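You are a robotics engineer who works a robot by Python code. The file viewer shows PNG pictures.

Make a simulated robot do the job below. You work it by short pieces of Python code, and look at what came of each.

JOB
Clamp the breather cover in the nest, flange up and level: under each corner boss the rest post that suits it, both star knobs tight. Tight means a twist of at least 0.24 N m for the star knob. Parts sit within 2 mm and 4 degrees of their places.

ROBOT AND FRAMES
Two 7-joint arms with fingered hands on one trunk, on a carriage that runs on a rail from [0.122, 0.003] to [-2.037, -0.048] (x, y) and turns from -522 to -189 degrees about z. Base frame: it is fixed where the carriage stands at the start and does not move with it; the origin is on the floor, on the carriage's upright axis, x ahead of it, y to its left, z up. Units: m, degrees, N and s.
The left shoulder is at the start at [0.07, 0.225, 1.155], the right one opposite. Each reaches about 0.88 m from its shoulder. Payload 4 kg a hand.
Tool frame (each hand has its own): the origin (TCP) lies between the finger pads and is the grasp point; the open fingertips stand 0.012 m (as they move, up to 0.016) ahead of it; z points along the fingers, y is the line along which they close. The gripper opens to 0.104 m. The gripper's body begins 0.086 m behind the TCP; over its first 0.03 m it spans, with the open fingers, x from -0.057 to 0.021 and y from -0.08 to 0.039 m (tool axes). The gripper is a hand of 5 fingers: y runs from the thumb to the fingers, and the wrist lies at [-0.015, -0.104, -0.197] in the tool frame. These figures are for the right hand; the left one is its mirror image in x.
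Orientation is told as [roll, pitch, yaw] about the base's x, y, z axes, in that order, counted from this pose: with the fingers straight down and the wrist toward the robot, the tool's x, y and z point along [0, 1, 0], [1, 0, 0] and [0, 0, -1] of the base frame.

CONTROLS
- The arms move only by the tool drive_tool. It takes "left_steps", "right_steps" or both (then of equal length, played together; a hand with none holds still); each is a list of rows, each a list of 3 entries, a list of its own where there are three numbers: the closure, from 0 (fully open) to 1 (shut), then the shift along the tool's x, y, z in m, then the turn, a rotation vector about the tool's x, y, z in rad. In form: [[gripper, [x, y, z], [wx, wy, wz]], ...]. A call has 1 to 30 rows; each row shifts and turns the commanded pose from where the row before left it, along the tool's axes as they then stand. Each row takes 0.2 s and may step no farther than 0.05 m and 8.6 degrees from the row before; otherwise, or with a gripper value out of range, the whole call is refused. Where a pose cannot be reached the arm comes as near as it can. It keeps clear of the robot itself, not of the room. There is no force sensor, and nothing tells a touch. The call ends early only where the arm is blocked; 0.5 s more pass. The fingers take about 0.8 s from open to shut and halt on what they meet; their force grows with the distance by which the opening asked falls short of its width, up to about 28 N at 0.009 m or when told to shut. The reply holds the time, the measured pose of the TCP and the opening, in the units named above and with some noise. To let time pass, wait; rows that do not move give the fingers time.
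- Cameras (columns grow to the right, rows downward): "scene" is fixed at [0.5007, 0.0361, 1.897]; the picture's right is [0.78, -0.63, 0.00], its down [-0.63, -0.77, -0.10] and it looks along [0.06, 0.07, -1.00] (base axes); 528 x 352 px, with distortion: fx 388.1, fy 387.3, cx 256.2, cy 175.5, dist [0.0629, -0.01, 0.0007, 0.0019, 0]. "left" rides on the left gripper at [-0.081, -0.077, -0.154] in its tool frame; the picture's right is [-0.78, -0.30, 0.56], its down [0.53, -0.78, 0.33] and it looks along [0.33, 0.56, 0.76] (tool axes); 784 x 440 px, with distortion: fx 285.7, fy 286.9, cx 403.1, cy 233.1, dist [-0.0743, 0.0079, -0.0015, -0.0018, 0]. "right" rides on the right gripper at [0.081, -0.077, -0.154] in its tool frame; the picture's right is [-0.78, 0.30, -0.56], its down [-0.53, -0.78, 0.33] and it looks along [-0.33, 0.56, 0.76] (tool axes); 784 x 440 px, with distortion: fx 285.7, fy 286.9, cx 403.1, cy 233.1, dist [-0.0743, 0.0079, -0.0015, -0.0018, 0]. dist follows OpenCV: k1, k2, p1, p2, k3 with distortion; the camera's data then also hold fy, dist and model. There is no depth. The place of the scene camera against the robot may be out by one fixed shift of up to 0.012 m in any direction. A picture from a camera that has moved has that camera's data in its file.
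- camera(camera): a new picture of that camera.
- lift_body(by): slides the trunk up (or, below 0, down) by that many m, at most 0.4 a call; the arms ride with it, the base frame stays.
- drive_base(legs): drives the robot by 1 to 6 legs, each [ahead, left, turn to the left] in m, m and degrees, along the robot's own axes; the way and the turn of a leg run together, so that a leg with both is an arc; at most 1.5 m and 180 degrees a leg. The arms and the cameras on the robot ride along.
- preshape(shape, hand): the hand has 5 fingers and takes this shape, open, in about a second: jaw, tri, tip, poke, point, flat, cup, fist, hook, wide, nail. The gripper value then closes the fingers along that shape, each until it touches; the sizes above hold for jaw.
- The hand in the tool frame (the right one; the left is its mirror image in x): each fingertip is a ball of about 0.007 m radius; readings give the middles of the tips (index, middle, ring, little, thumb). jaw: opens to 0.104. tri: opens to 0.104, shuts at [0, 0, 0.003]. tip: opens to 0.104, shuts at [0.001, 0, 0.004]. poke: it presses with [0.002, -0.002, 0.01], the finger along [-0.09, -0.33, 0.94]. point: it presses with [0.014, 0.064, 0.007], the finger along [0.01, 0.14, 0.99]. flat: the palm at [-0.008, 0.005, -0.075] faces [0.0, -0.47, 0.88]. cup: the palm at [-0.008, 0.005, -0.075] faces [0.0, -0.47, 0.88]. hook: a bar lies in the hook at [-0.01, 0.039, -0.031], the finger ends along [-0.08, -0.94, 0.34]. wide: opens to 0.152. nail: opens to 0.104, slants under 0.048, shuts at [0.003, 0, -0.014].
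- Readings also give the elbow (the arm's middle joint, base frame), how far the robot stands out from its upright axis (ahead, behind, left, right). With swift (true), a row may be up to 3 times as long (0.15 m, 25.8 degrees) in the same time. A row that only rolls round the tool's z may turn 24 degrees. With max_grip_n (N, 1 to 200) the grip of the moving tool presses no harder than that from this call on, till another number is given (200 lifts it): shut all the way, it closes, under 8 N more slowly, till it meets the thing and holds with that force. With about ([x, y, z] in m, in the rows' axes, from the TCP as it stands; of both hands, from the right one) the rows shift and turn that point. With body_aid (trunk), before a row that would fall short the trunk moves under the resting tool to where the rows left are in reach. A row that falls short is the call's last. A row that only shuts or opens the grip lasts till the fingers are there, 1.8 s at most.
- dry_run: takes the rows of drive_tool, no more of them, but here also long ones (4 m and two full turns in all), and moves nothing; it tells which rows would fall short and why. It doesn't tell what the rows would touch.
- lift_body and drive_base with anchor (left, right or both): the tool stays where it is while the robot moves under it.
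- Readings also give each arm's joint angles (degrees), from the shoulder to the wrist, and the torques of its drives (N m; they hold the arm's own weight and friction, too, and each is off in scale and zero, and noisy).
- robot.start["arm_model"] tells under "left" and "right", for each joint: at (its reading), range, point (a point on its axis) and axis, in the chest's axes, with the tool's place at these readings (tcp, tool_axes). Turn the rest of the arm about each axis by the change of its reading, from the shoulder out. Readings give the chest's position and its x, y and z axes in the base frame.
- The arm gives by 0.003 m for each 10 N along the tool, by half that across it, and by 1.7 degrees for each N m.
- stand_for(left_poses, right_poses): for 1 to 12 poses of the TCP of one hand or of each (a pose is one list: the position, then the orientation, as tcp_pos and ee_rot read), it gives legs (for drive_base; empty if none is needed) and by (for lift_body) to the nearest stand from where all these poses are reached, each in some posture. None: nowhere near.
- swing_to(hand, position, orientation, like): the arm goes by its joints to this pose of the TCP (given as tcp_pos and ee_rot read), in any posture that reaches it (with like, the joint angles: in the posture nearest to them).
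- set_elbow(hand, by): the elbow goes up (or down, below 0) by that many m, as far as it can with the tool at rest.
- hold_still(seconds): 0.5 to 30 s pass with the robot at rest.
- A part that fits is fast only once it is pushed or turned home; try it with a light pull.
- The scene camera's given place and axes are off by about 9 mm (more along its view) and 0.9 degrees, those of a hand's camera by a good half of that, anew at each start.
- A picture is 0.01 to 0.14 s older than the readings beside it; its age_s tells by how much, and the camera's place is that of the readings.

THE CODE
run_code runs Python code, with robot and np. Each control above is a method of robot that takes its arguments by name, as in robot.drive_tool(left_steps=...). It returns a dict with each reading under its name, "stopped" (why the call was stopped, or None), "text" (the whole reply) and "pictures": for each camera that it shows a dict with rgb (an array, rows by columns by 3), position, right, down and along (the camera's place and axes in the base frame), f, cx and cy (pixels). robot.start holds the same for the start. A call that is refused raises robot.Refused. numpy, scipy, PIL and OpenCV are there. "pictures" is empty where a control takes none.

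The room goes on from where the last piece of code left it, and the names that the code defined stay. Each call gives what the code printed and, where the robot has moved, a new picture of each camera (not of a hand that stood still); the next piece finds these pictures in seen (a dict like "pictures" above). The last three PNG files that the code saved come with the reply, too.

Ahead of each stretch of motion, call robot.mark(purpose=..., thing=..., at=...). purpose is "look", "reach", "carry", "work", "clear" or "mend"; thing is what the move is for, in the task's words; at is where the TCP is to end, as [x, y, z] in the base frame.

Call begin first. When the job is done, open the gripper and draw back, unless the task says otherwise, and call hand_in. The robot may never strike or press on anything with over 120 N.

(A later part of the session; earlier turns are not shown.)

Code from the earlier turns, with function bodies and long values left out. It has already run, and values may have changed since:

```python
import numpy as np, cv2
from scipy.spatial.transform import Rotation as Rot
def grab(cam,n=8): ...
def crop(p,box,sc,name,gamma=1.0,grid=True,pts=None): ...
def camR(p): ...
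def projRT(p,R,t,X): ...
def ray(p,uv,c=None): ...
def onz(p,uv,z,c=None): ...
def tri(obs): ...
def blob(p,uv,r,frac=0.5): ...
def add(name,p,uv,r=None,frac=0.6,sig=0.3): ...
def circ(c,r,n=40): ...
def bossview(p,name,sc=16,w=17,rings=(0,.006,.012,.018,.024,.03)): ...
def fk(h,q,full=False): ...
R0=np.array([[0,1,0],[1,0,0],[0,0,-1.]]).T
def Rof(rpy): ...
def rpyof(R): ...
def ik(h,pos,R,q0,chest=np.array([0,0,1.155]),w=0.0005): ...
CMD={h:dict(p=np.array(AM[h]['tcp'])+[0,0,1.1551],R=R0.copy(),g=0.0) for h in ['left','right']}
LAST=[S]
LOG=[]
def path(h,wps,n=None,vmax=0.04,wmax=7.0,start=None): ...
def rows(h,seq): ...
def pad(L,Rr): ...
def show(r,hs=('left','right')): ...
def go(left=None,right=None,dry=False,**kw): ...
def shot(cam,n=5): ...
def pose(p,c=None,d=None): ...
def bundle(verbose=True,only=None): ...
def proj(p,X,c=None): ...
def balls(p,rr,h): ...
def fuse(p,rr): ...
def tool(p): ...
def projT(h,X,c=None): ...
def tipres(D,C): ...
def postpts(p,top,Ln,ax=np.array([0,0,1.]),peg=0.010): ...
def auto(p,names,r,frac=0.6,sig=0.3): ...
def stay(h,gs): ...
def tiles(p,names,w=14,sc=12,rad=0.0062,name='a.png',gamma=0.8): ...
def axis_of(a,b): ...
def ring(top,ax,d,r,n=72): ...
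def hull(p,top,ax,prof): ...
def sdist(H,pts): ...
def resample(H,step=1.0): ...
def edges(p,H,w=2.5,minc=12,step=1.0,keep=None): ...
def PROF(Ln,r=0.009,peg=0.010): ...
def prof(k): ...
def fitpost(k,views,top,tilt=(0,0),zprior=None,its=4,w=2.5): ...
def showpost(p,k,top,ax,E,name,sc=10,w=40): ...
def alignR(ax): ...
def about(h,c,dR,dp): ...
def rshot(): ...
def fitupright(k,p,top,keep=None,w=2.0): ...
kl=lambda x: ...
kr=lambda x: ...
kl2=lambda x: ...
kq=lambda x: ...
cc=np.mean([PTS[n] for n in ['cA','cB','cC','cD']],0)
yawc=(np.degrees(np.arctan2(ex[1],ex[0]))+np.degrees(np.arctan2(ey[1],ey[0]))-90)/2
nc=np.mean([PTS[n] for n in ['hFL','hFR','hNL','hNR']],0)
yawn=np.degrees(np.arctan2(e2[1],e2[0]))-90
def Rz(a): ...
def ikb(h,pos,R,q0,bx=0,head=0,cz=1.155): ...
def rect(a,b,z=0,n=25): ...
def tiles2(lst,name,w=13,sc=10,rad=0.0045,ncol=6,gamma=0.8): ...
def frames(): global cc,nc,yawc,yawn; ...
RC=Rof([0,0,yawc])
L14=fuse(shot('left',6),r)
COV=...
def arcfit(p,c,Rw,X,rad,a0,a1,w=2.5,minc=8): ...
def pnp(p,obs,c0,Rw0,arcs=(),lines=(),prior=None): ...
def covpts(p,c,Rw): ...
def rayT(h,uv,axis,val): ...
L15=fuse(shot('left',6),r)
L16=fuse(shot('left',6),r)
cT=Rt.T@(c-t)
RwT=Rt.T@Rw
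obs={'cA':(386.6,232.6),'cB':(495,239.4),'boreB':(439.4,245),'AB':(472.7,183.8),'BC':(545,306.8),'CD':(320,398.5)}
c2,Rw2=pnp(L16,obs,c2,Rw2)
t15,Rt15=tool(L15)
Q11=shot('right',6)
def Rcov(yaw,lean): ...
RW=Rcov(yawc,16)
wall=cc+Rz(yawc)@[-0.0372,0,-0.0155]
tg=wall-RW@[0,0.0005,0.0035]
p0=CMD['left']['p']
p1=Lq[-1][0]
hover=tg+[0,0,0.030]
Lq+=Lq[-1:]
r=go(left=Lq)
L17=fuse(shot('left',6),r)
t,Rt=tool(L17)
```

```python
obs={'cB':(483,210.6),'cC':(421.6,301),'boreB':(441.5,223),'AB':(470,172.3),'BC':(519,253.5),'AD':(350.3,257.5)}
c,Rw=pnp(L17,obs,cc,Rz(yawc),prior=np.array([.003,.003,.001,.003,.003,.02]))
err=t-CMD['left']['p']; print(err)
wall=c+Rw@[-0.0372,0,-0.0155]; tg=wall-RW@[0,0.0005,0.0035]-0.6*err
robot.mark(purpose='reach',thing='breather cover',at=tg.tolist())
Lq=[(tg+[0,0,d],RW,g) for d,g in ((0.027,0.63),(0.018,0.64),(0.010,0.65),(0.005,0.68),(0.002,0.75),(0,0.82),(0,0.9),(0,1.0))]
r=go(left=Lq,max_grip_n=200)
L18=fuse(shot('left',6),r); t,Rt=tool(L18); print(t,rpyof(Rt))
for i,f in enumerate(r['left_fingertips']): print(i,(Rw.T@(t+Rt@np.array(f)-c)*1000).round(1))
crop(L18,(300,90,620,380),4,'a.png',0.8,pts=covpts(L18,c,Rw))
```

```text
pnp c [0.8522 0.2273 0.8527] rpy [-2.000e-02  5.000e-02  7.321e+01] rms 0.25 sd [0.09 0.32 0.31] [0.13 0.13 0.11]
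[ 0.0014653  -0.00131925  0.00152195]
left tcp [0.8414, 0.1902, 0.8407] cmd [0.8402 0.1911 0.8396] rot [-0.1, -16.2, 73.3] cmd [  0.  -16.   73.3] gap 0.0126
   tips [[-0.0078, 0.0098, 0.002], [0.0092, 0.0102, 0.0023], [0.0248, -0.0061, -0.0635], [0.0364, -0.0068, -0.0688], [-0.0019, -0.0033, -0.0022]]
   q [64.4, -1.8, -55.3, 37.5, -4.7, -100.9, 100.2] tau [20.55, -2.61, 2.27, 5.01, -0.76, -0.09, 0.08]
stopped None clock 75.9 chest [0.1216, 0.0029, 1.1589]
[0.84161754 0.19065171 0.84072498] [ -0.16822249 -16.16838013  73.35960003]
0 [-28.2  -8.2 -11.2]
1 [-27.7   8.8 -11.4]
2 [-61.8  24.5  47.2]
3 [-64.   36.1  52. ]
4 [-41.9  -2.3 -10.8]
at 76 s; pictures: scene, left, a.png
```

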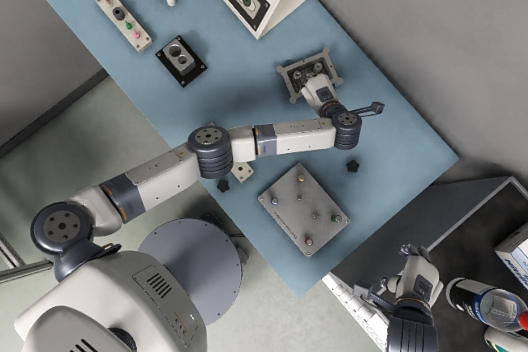

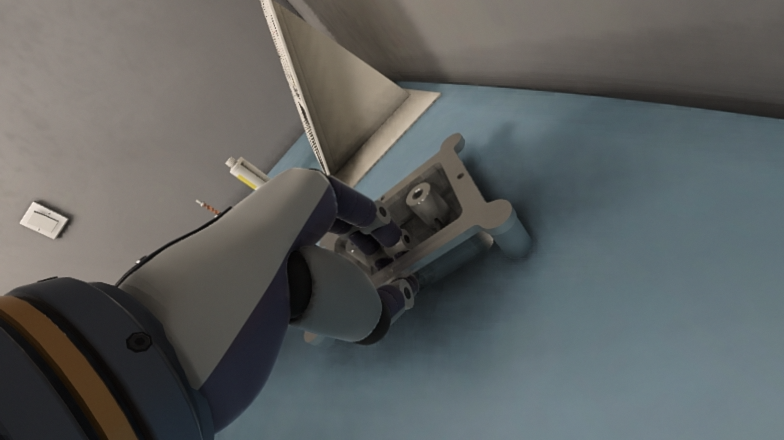

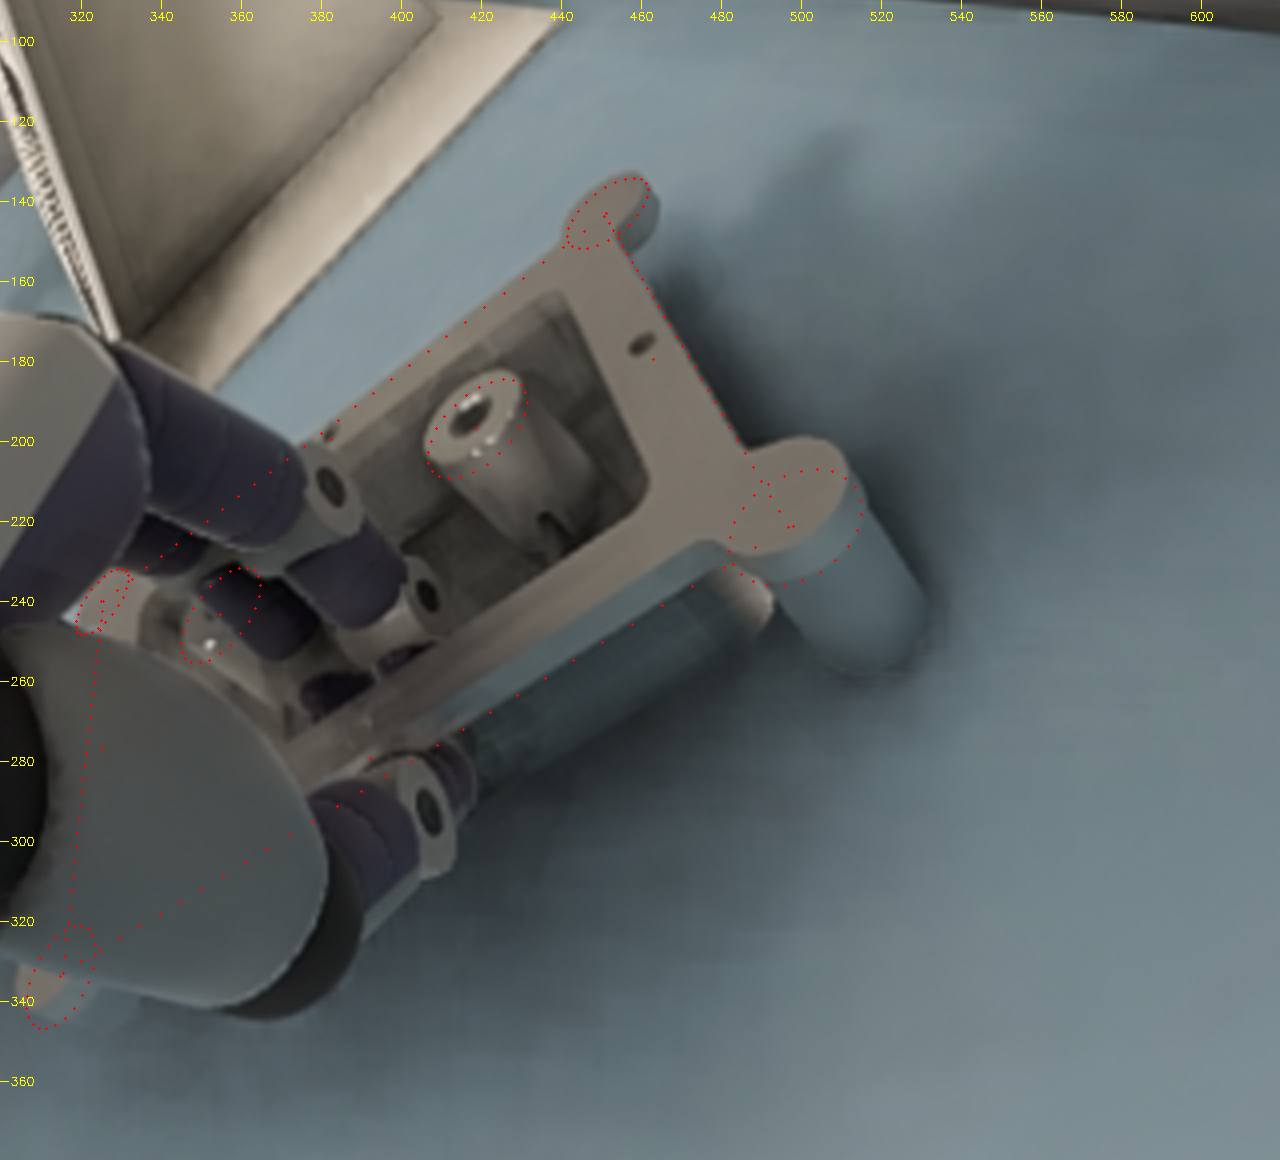

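```python
obs={'cA':(381.8,198),'cB':(460,175.5),'boreB':(417.3,193.8),'AB':(451,142.5),'BC':(495,213.8),'AD':(324.8,239.8)}
c3,Rw3=pnp(L18,obs,c,Rw)
cT=Rt.T@(c3-t); RwT=Rt.T@Rw3
robot.mark(purpose='carry',thing='breather cover',at=[nc[0]-0.037,nc[1],nc[2]+0.05])
p0=CMD['left']['p']
Lq=path('left',[(p0+[-0.003,-0.003,0.028],Rcov(yawc,21),1)],n=5); Lq+=Lq[-1:]
r=go(left=Lq)
L19=fuse(shot('left',6),r); t,Rt=tool(L19); print(t,rpyof(Rt))
crop(L19,(290,90,610,380),4,'a.png',0.8,pts=covpts(L19,t+Rt@cT,Rt@RwT))
```

```text
pnp c [0.8529 0.2283 0.8549] rpy [ 0.15  2.48 73.76] rms 0.41 sd [0.11 0.61 0.48] [0.26 0.18 0.14]
left tcp [0.8389, 0.1872, 0.8675] cmd [0.8372 0.1881 0.8676] rot [0.0, -20.8, 73.2] cmd [ -0.  -21.   73.3] gap 0.0105
   tips [[-0.0079, 0.0101, 0.003], [0.0121, 0.0106, 0.002], [0.0248, -0.0038, -0.0662], [0.0373, -0.0055, -0.0713], [-0.0013, -0.0031, -0.0009]]
   q [65.1, -1.7, -57.4, 40.8, -7.3, -105.4, 99.4] tau [22.4, -0.86, 2.11, 5.0, -1.73, -0.18, 0.02]
stopped None clock 77.7 chest [0.1211, 0.0037, 1.1588]
[0.83910952 0.18705266 0.86793258] [ 1.31681388e-02 -2.07722504e+01  7.31326182e+01]
at 78 s; pictures: scene, left, a.png
```

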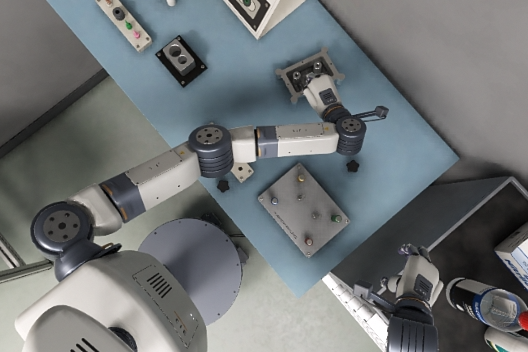

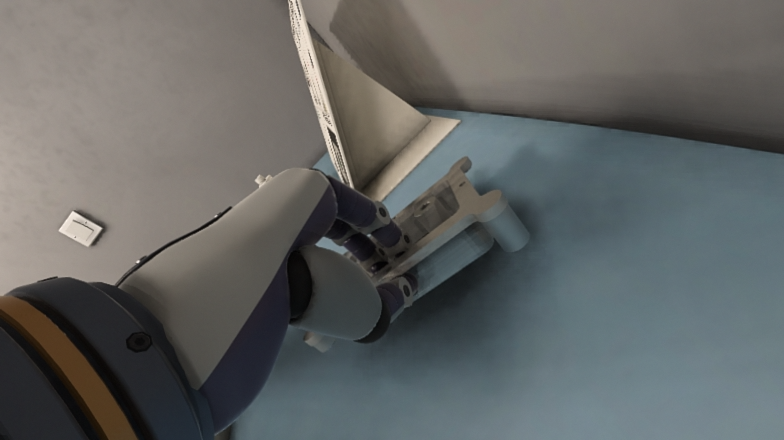

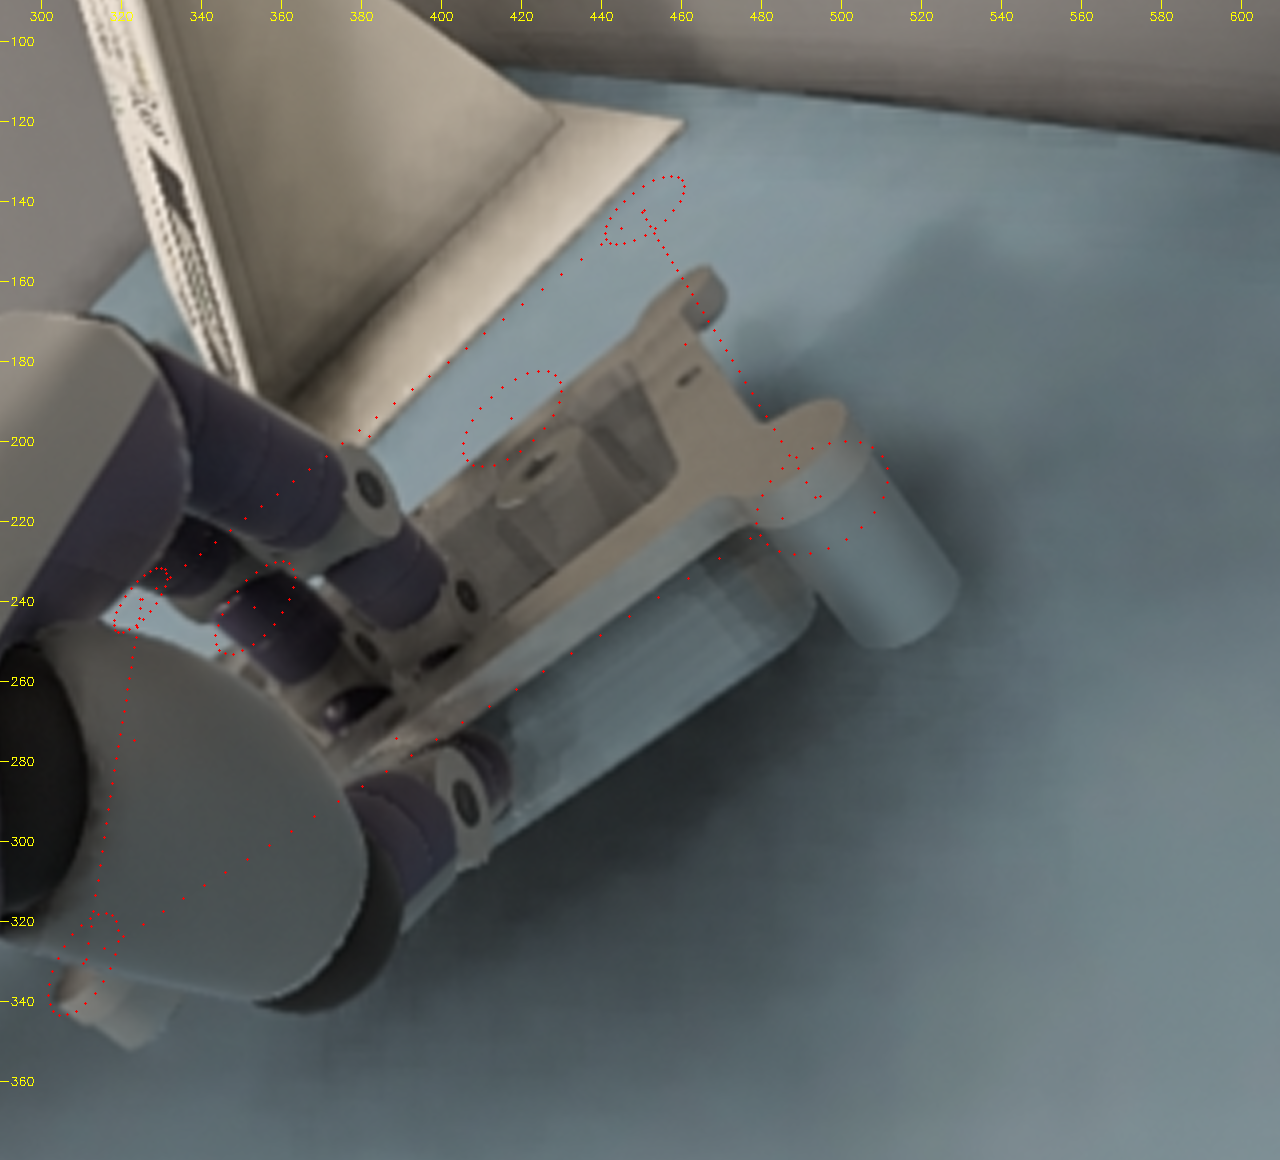

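```python
obs={'cA':(394.5,217.5),'cB':(461.8,184),'boreB':(424.2,206),'AB':(457.5,165.5),'BC':(488.5,201.5),'CD':(311,330)}
c4,Rw4=pnp(L19,obs,t+Rt@cT,Rt@RwT)
def report(c,Rw,p):
    t,Rt=tool(p); print('centre in tool',(Rt.T@(c-t)).round(4),'rel rpy',Rot.from_matrix(R0@Rt.T@Rw).as_euler('xyz',degrees=True).round(1))
    for i in (0,1,4): print(i,(Rw.T@(t+Rt@np.array(p['rd']['left_fingertips'][i])-c)*1000).round(1))
report(c4,Rw4,L19)
for n,X in dict(AB=(.039,-.062,-.03),AD=(.039,.062,-.03),ADb=(.0479,.0708,-.022)).items(): print(n,(c4+Rw4@X).round(4))
def covpts2(p,c,Rw):
    return np.vstack([covpts(p,c,Rw),proj(p,c+np.vstack([circ(np.array(COV['BC'])-[0,0,.03],.0085,24),circ(np.array(COV['CD'])-[0,0,.014],.0085,24),circ(np.array(COV['BC'])-[0,0,.006],.009,24)])@Rw.T)])
crop(L19,(290,130,560,370),5,'a.png',0.8,pts=covpts2(L19,c4,Rw4))
S19=shot('scene',6); crop(S19,(265,35,355,115),11,'b.png',0.8,pts=covpts(S19,c4,Rw4))
Q19=fuse(shot('right',6),r); crop(Q19,(80,0,260,70),7,'c.png',0.7,pts=covpts2(Q19,c4,Rw4))
```

```text
pnp c [0.8485 0.2282 0.8732] rpy [7.000e-02 1.277e+01 7.804e+01] rms 0.43 sd [0.09 0.29 0.19] [0.15 0.12 0.15]
centre in tool [0.003  0.0412 0.01  ] rel rpy [ 2.1 33.5  5.7]
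0 [-30.6  -8.2 -11.5]
1 [-29.1  11.8 -10.1]
4 [-43.1  -0.4 -15.4]
AB [0.9156 0.246  0.8353]
AD [0.7943 0.2718 0.8354]
ADb [0.7878 0.2838 0.8412]
at 78 s; pictures: a.png, b.png, c.png
```

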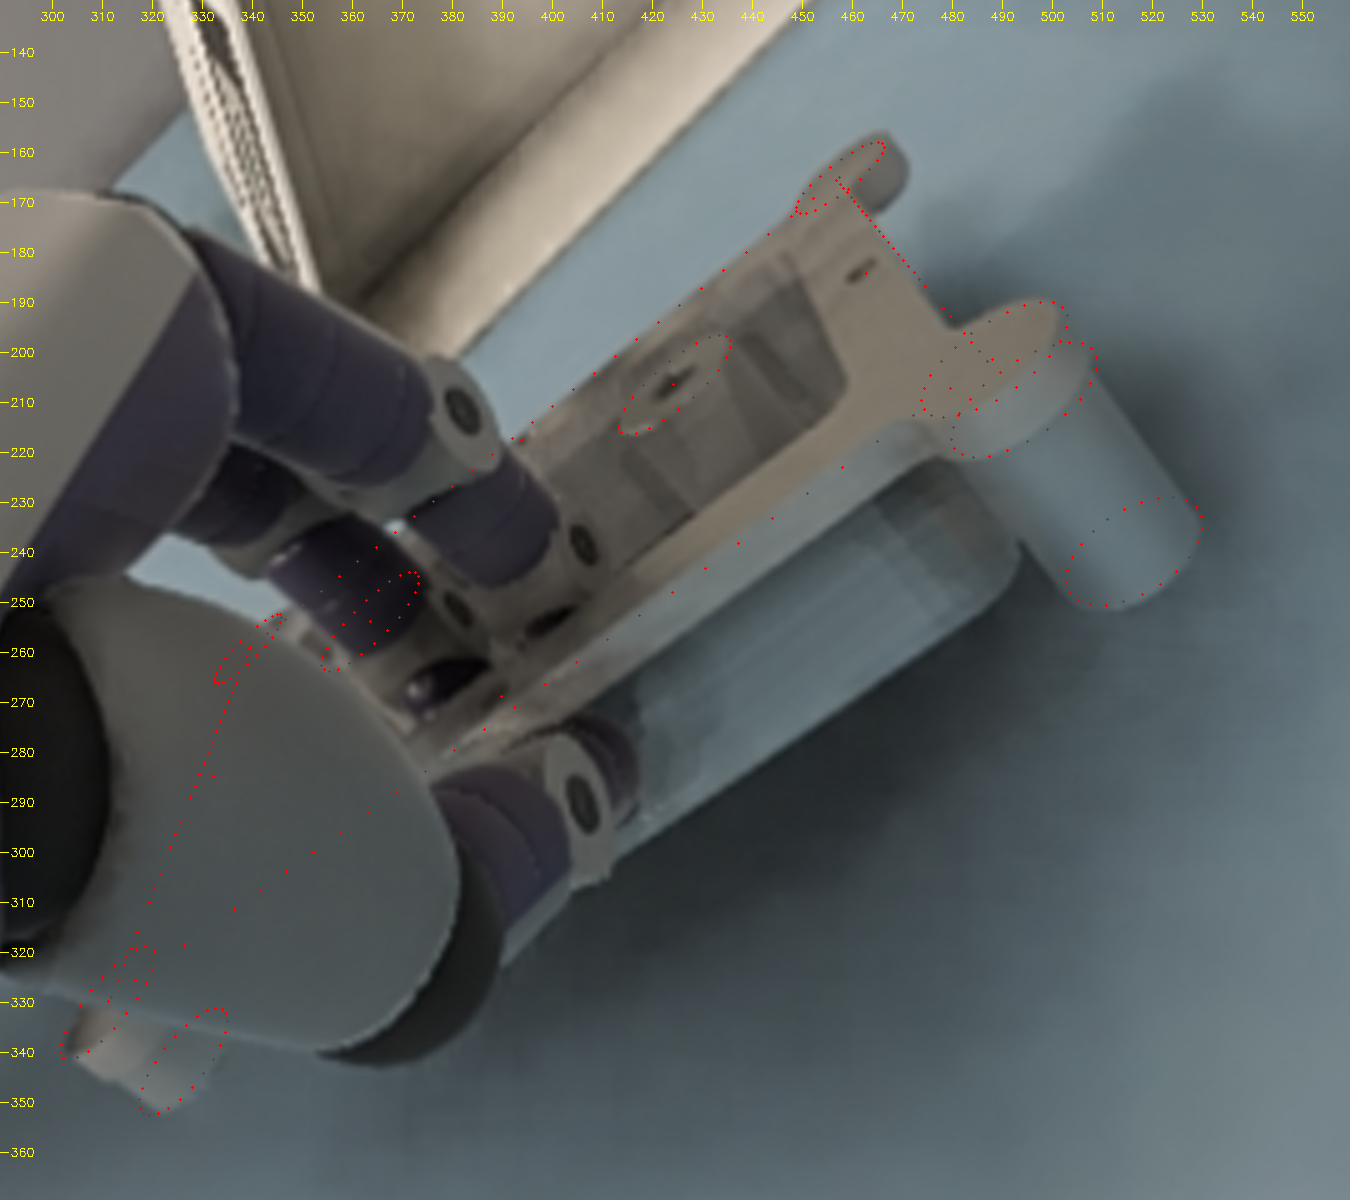

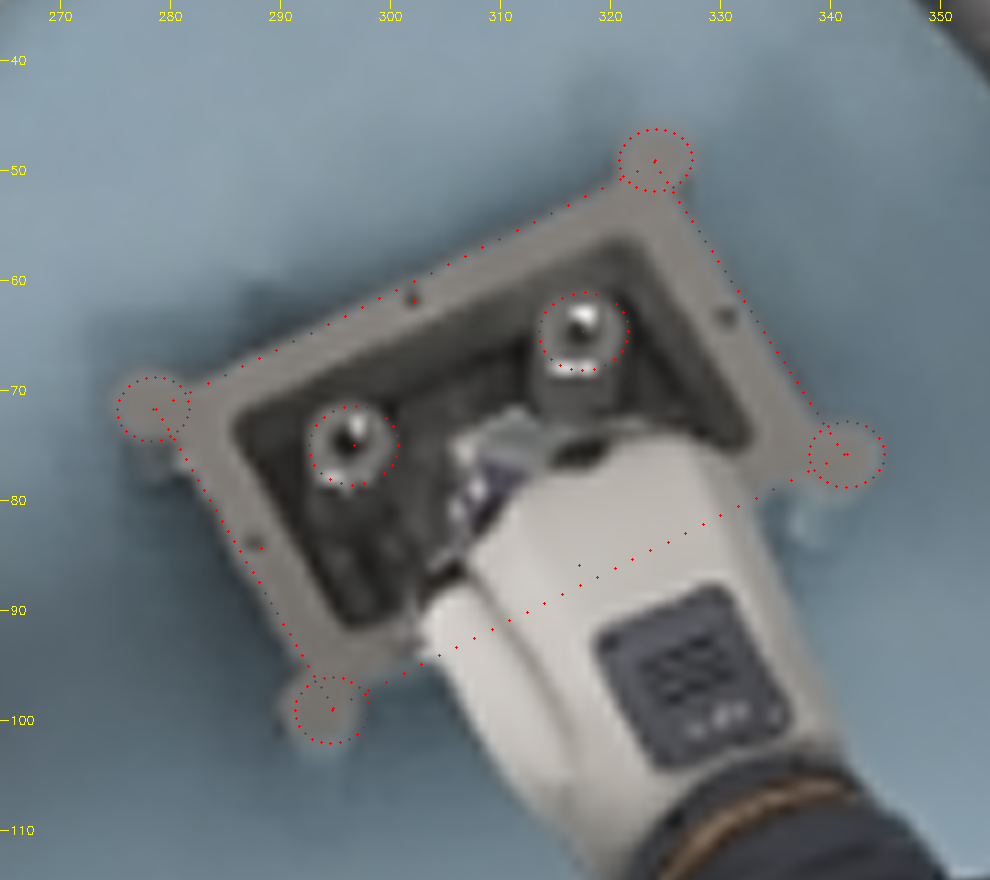

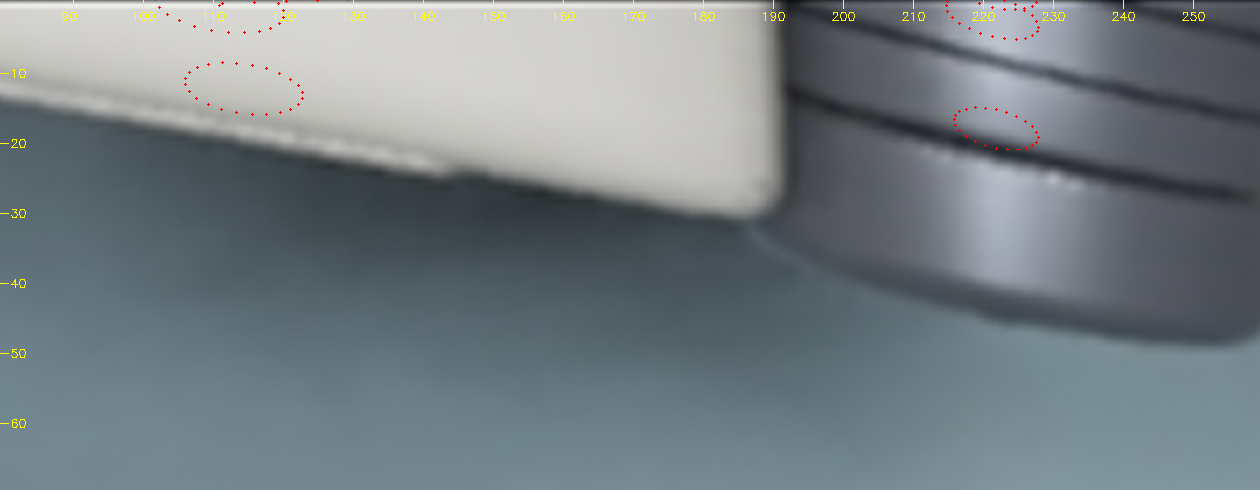

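```python
t,Rt=tool(L19); cT=Rt.T@(c4-t); RwT=Rt.T@Rw4
def handfor(cpos,Rw): 
    R=Rw@RwT.T; return np.array(cpos)-R@cT,R
w1=handfor((0.838,0.215,0.925),Rz(70)@Rot.from_euler('y',4,degrees=True).as_matrix())
w2=handfor((0.79,0.10,0.975),Rz(38))
w3=handfor(nc*[1,1,0]+[0.12,0.003,0.985],Rz(yawn))
Lq=path('left',[(w1[0],w1[1],1),(w2[0],w2[1],1),(w3[0],w3[1],1)],n=22)
print(w3[0],rpyof(w3[1]))
q=r['left_joint angles']
for p_,R_,g in Lq[1::3]+[Lq[-1]]:
    q,e,a=ikb('left',p_,R_,q,0.122); print(p_.round(3),q.round(0),round(e,4),(fk('left',q,True)[2][[3,5]]+[0.122,0,1.157]).round(2).tolist())
go(left=Lq,dry=True);
```

```text
[ 0.68423331 -0.04758484  0.97054214] [  1.23403532 -33.49577406  -4.07212834]
[0.835 0.187 0.876] [  65.   -0.  -58.   45.   -8. -108.   98.] 0.0 [[0.5, 0.21, 1.02], [0.77, 0.02, 1.02]]
[0.824 0.178 0.912] [  64.    4.  -64.   58.  -11. -113.   94.] 0.0 [[0.5, 0.23, 1.02], [0.73, 0.01, 1.03]]
[0.798 0.142 0.941] [  62.    9.  -66.   78.  -13. -114.   87.] 0.0 [[0.5, 0.26, 1.01], [0.67, -0.01, 1.06]]
[0.766 0.089 0.958] [  61.   11.  -70.   92.  -12. -113.   82.] 0.0 [[0.49, 0.27, 1.0], [0.6, -0.02, 1.07]]
[0.736 0.04  0.965] [  61.   12.  -73.  103.  -11. -109.   79.] 0.0 [[0.49, 0.28, 1.0], [0.55, -0.03, 1.07]]
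[ 0.707 -0.009  0.969] [  61.   13.  -75.  110.   -8. -102.   76.] 0.0 [[0.49, 0.28, 1.0], [0.51, -0.03, 1.08]]
[ 0.688 -0.041  0.971] [ 61.  13. -76. 113.  -6. -96.  74.] 0.0 [[0.49, 0.28, 1.0], [0.49, -0.03, 1.08]]
[ 0.684 -0.048  0.971] [ 61.  13. -76. 113.  -6. -95.  73.] 0.0 [[0.49, 0.28, 1.0], [0.49, -0.03, 1.08]]
every row is in reach
left fingertips at the last pose, as now bent (base frame): [[0.694, -0.057, 0.974], [0.695, -0.037, 0.976], [0.646, -0.022, 1.025], [0.644, -0.01, 1.028], [0.682, -0.049, 0.971]]
at 78 s; pictures: scene
```

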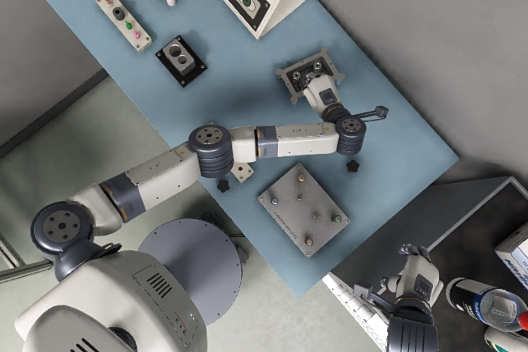

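```python
robot.mark(purpose='carry',thing='breather cover',at=[0.564,-0.05,0.886])
r=go(left=Lq)
L20=fuse(shot('left',6),r); t,Rt=tool(L20); print(t,rpyof(Rt))
crop(L20,(290,130,560,370),5,'a.png',0.8,pts=covpts2(L20,t+Rt@cT,Rt@RwT))
S20=shot('scene',6); crop(S20,(280,125,390,235),9,'b.png',0.8,pts=covpts(S20,t+Rt@cT,Rt@RwT))
```

```text
left tcp [0.6869, -0.0484, 0.9726] cmd [ 0.6842 -0.0476  0.9705] rot [1.1, -33.3, -4.1] cmd [  1.2 -33.5  -4.1] gap 0.0106
   tips [[-0.0045, 0.0102, 0.0032], [0.0106, 0.0091, 0.0021], [0.0248, -0.0038, -0.0662], [0.0373, -0.0055, -0.0713], [0.0, -0.0041, 0.0002]]
   q [62.4, 13.3, -77.3, 112.8, -4.3, -95.1, 75.0] tau [16.5, -2.95, 7.99, 3.78, -1.9, 0.46, 0.04]
stopped None clock 82.6 chest [0.1211, 0.0024, 1.1553]
[ 0.68690933 -0.0481998   0.97295417] [  1.15297124 -33.63834371  -4.1603874 ]
at 83 s; pictures: scene, left, a.png, b.png
```

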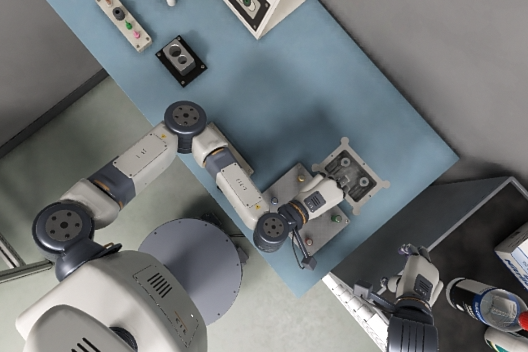

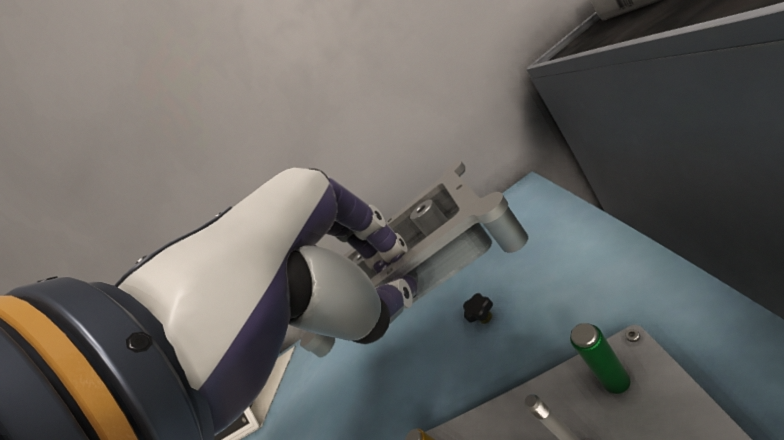

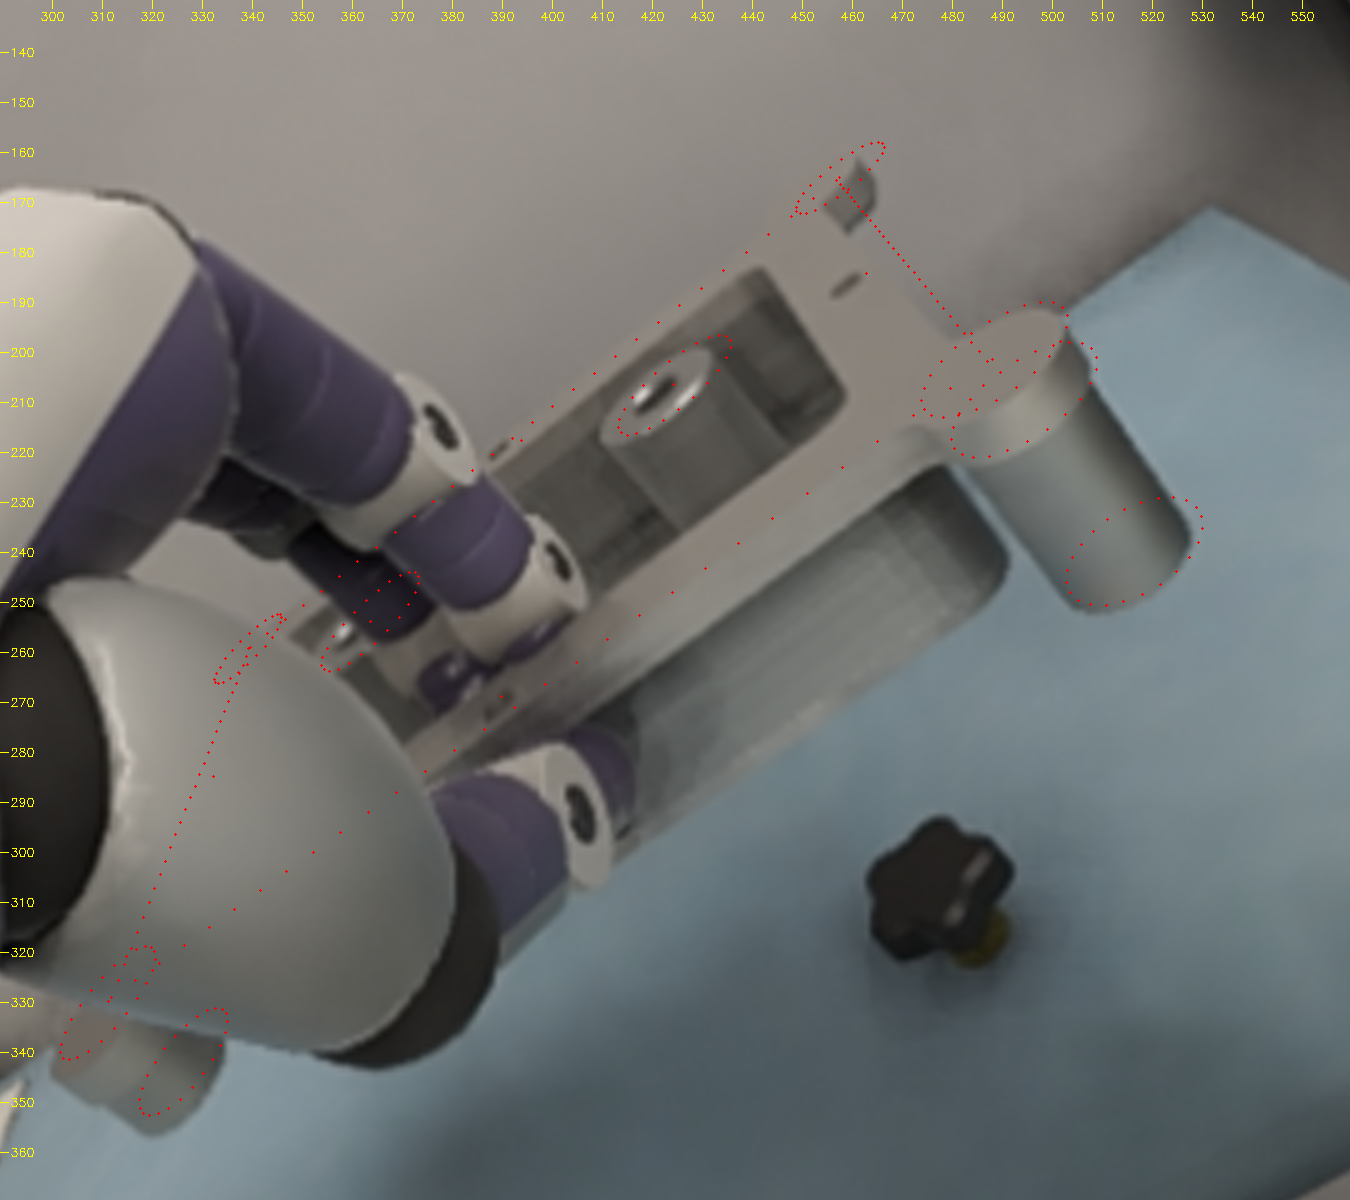

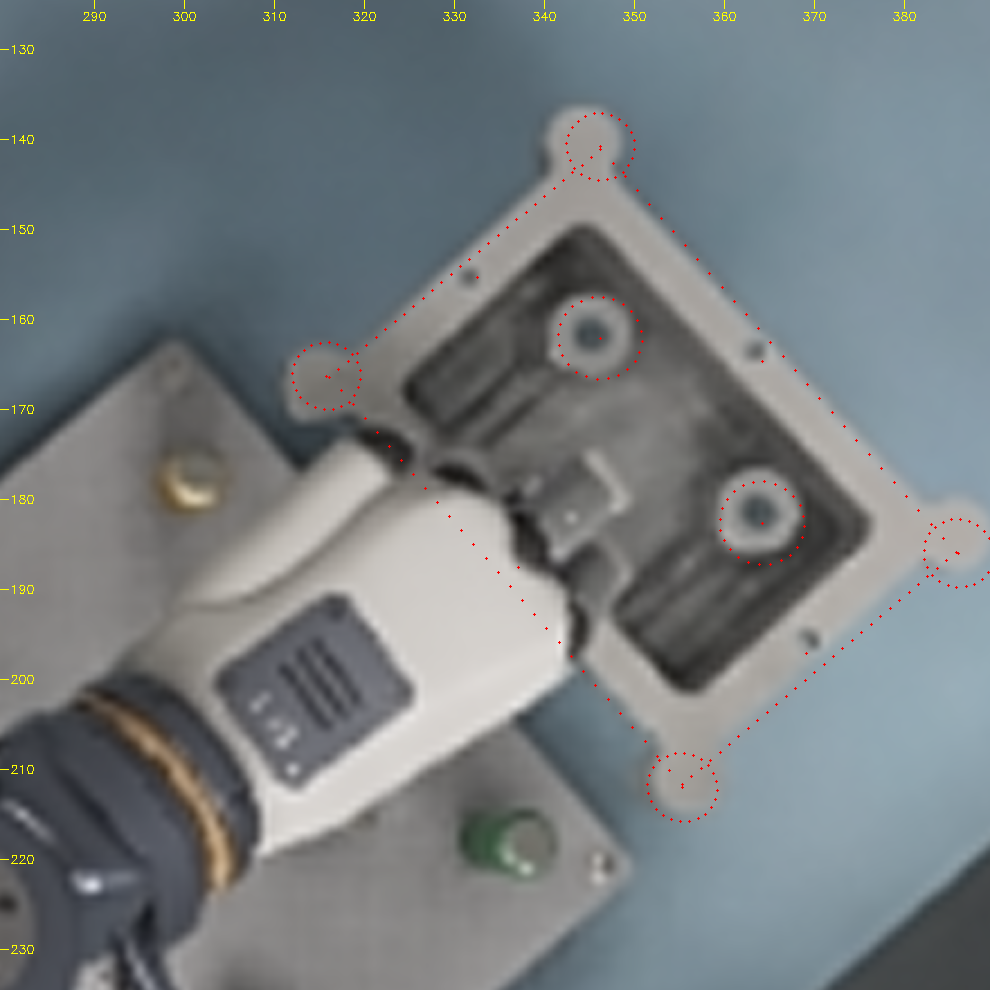

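```python
robot.mark(purpose='carry',thing='breather cover',at=[0.567,-0.05,0.972])
Q20=fuse(shot('right',3),r)
r=robot.drive_base(legs=[[-0.12,-0.0028,0]]); LAST[0]=r; LOG.append(r); print(r['robot x, y, heading'])
L21=fuse(shot('left',8),r); Q21=fuse(shot('right',8),r); S21=shot('scene',8)
for h,a,b in (('left',L20,L21),('right',Q20,Q21)):
    d=tool(b)[0]-tool(a)[0]; print(h,d,rpyof(tool(b)[1])-rpyof(tool(a)[1])); CMD[h]['p']=CMD[h]['p']+np.r_[d[:2],0]
show(r)
t,Rt=tool(L21)
crop(L21,(290,130,560,370),5,'a.png',0.8,pts=covpts2(L21,t+Rt@cT,Rt@RwT))
crop(S21,(255,155,365,265),9,'b.png',0.8,pts=covpts(S21,t+Rt@cT,Rt@RwT))
crop(Q21,(90,0,340,280),4,'c.png',0.8,pts=covpts2(Q21,t+Rt@cT,Rt@RwT))
```

```text
[0.0019, -0.0001, 0.3]
left [-0.12118292 -0.00209551 -0.00115881] [ 0.11227705  0.13712623 -0.00367347]
right [-1.20598691e-01 -2.56179592e-03 -8.55407716e-05] [-0.06230547 -0.10633711 -0.01180436]
left tcp [0.5653, -0.0503, 0.9711] cmd [ 0.5631 -0.0497  0.9705] rot [1.2, -33.3, -4.2] cmd [  1.2 -33.5  -4.1] gap 0.0091
   tips [[-0.0087, 0.0065, 0.0024], [0.0099, 0.0114, 0.0029], [0.0248, -0.0038, -0.0662], [0.0373, -0.0055, -0.0713], [0.0017, -0.0041, -0.0008]]
   q [62.4, 13.4, -77.4, 112.9, -4.3, -95.1, 74.9] tau [16.59, -2.08, 8.06, 4.01, -1.95, 0.58, 0.01]
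right tcp [0.5317, -0.2469, 1.0673] cmd [ 0.5302 -0.2492  1.07  ] rot [0.3, 0.2, 12.0] cmd [ 0.  0. 12.] gap 0.0567
   tips [[0.0091, 0.0354, 0.0043], [-0.0095, 0.0354, 0.004], [-0.0253, -0.0069, -0.0545], [-0.0372, -0.0092, -0.0624], [-0.0009, -0.0357, 0.0033]]
   q [71.1, 57.4, -45.7, 116.3, 68.8, -91.0, 37.3] tau [9.05, 0.76, 5.45, -0.8, -0.59, 0.21, -0.23]
stopped None clock 84.5 chest [0.0016, 0.0006, 1.1562]
at 84 s; pictures: scene, right, left, a.png, b.png, c.png
```

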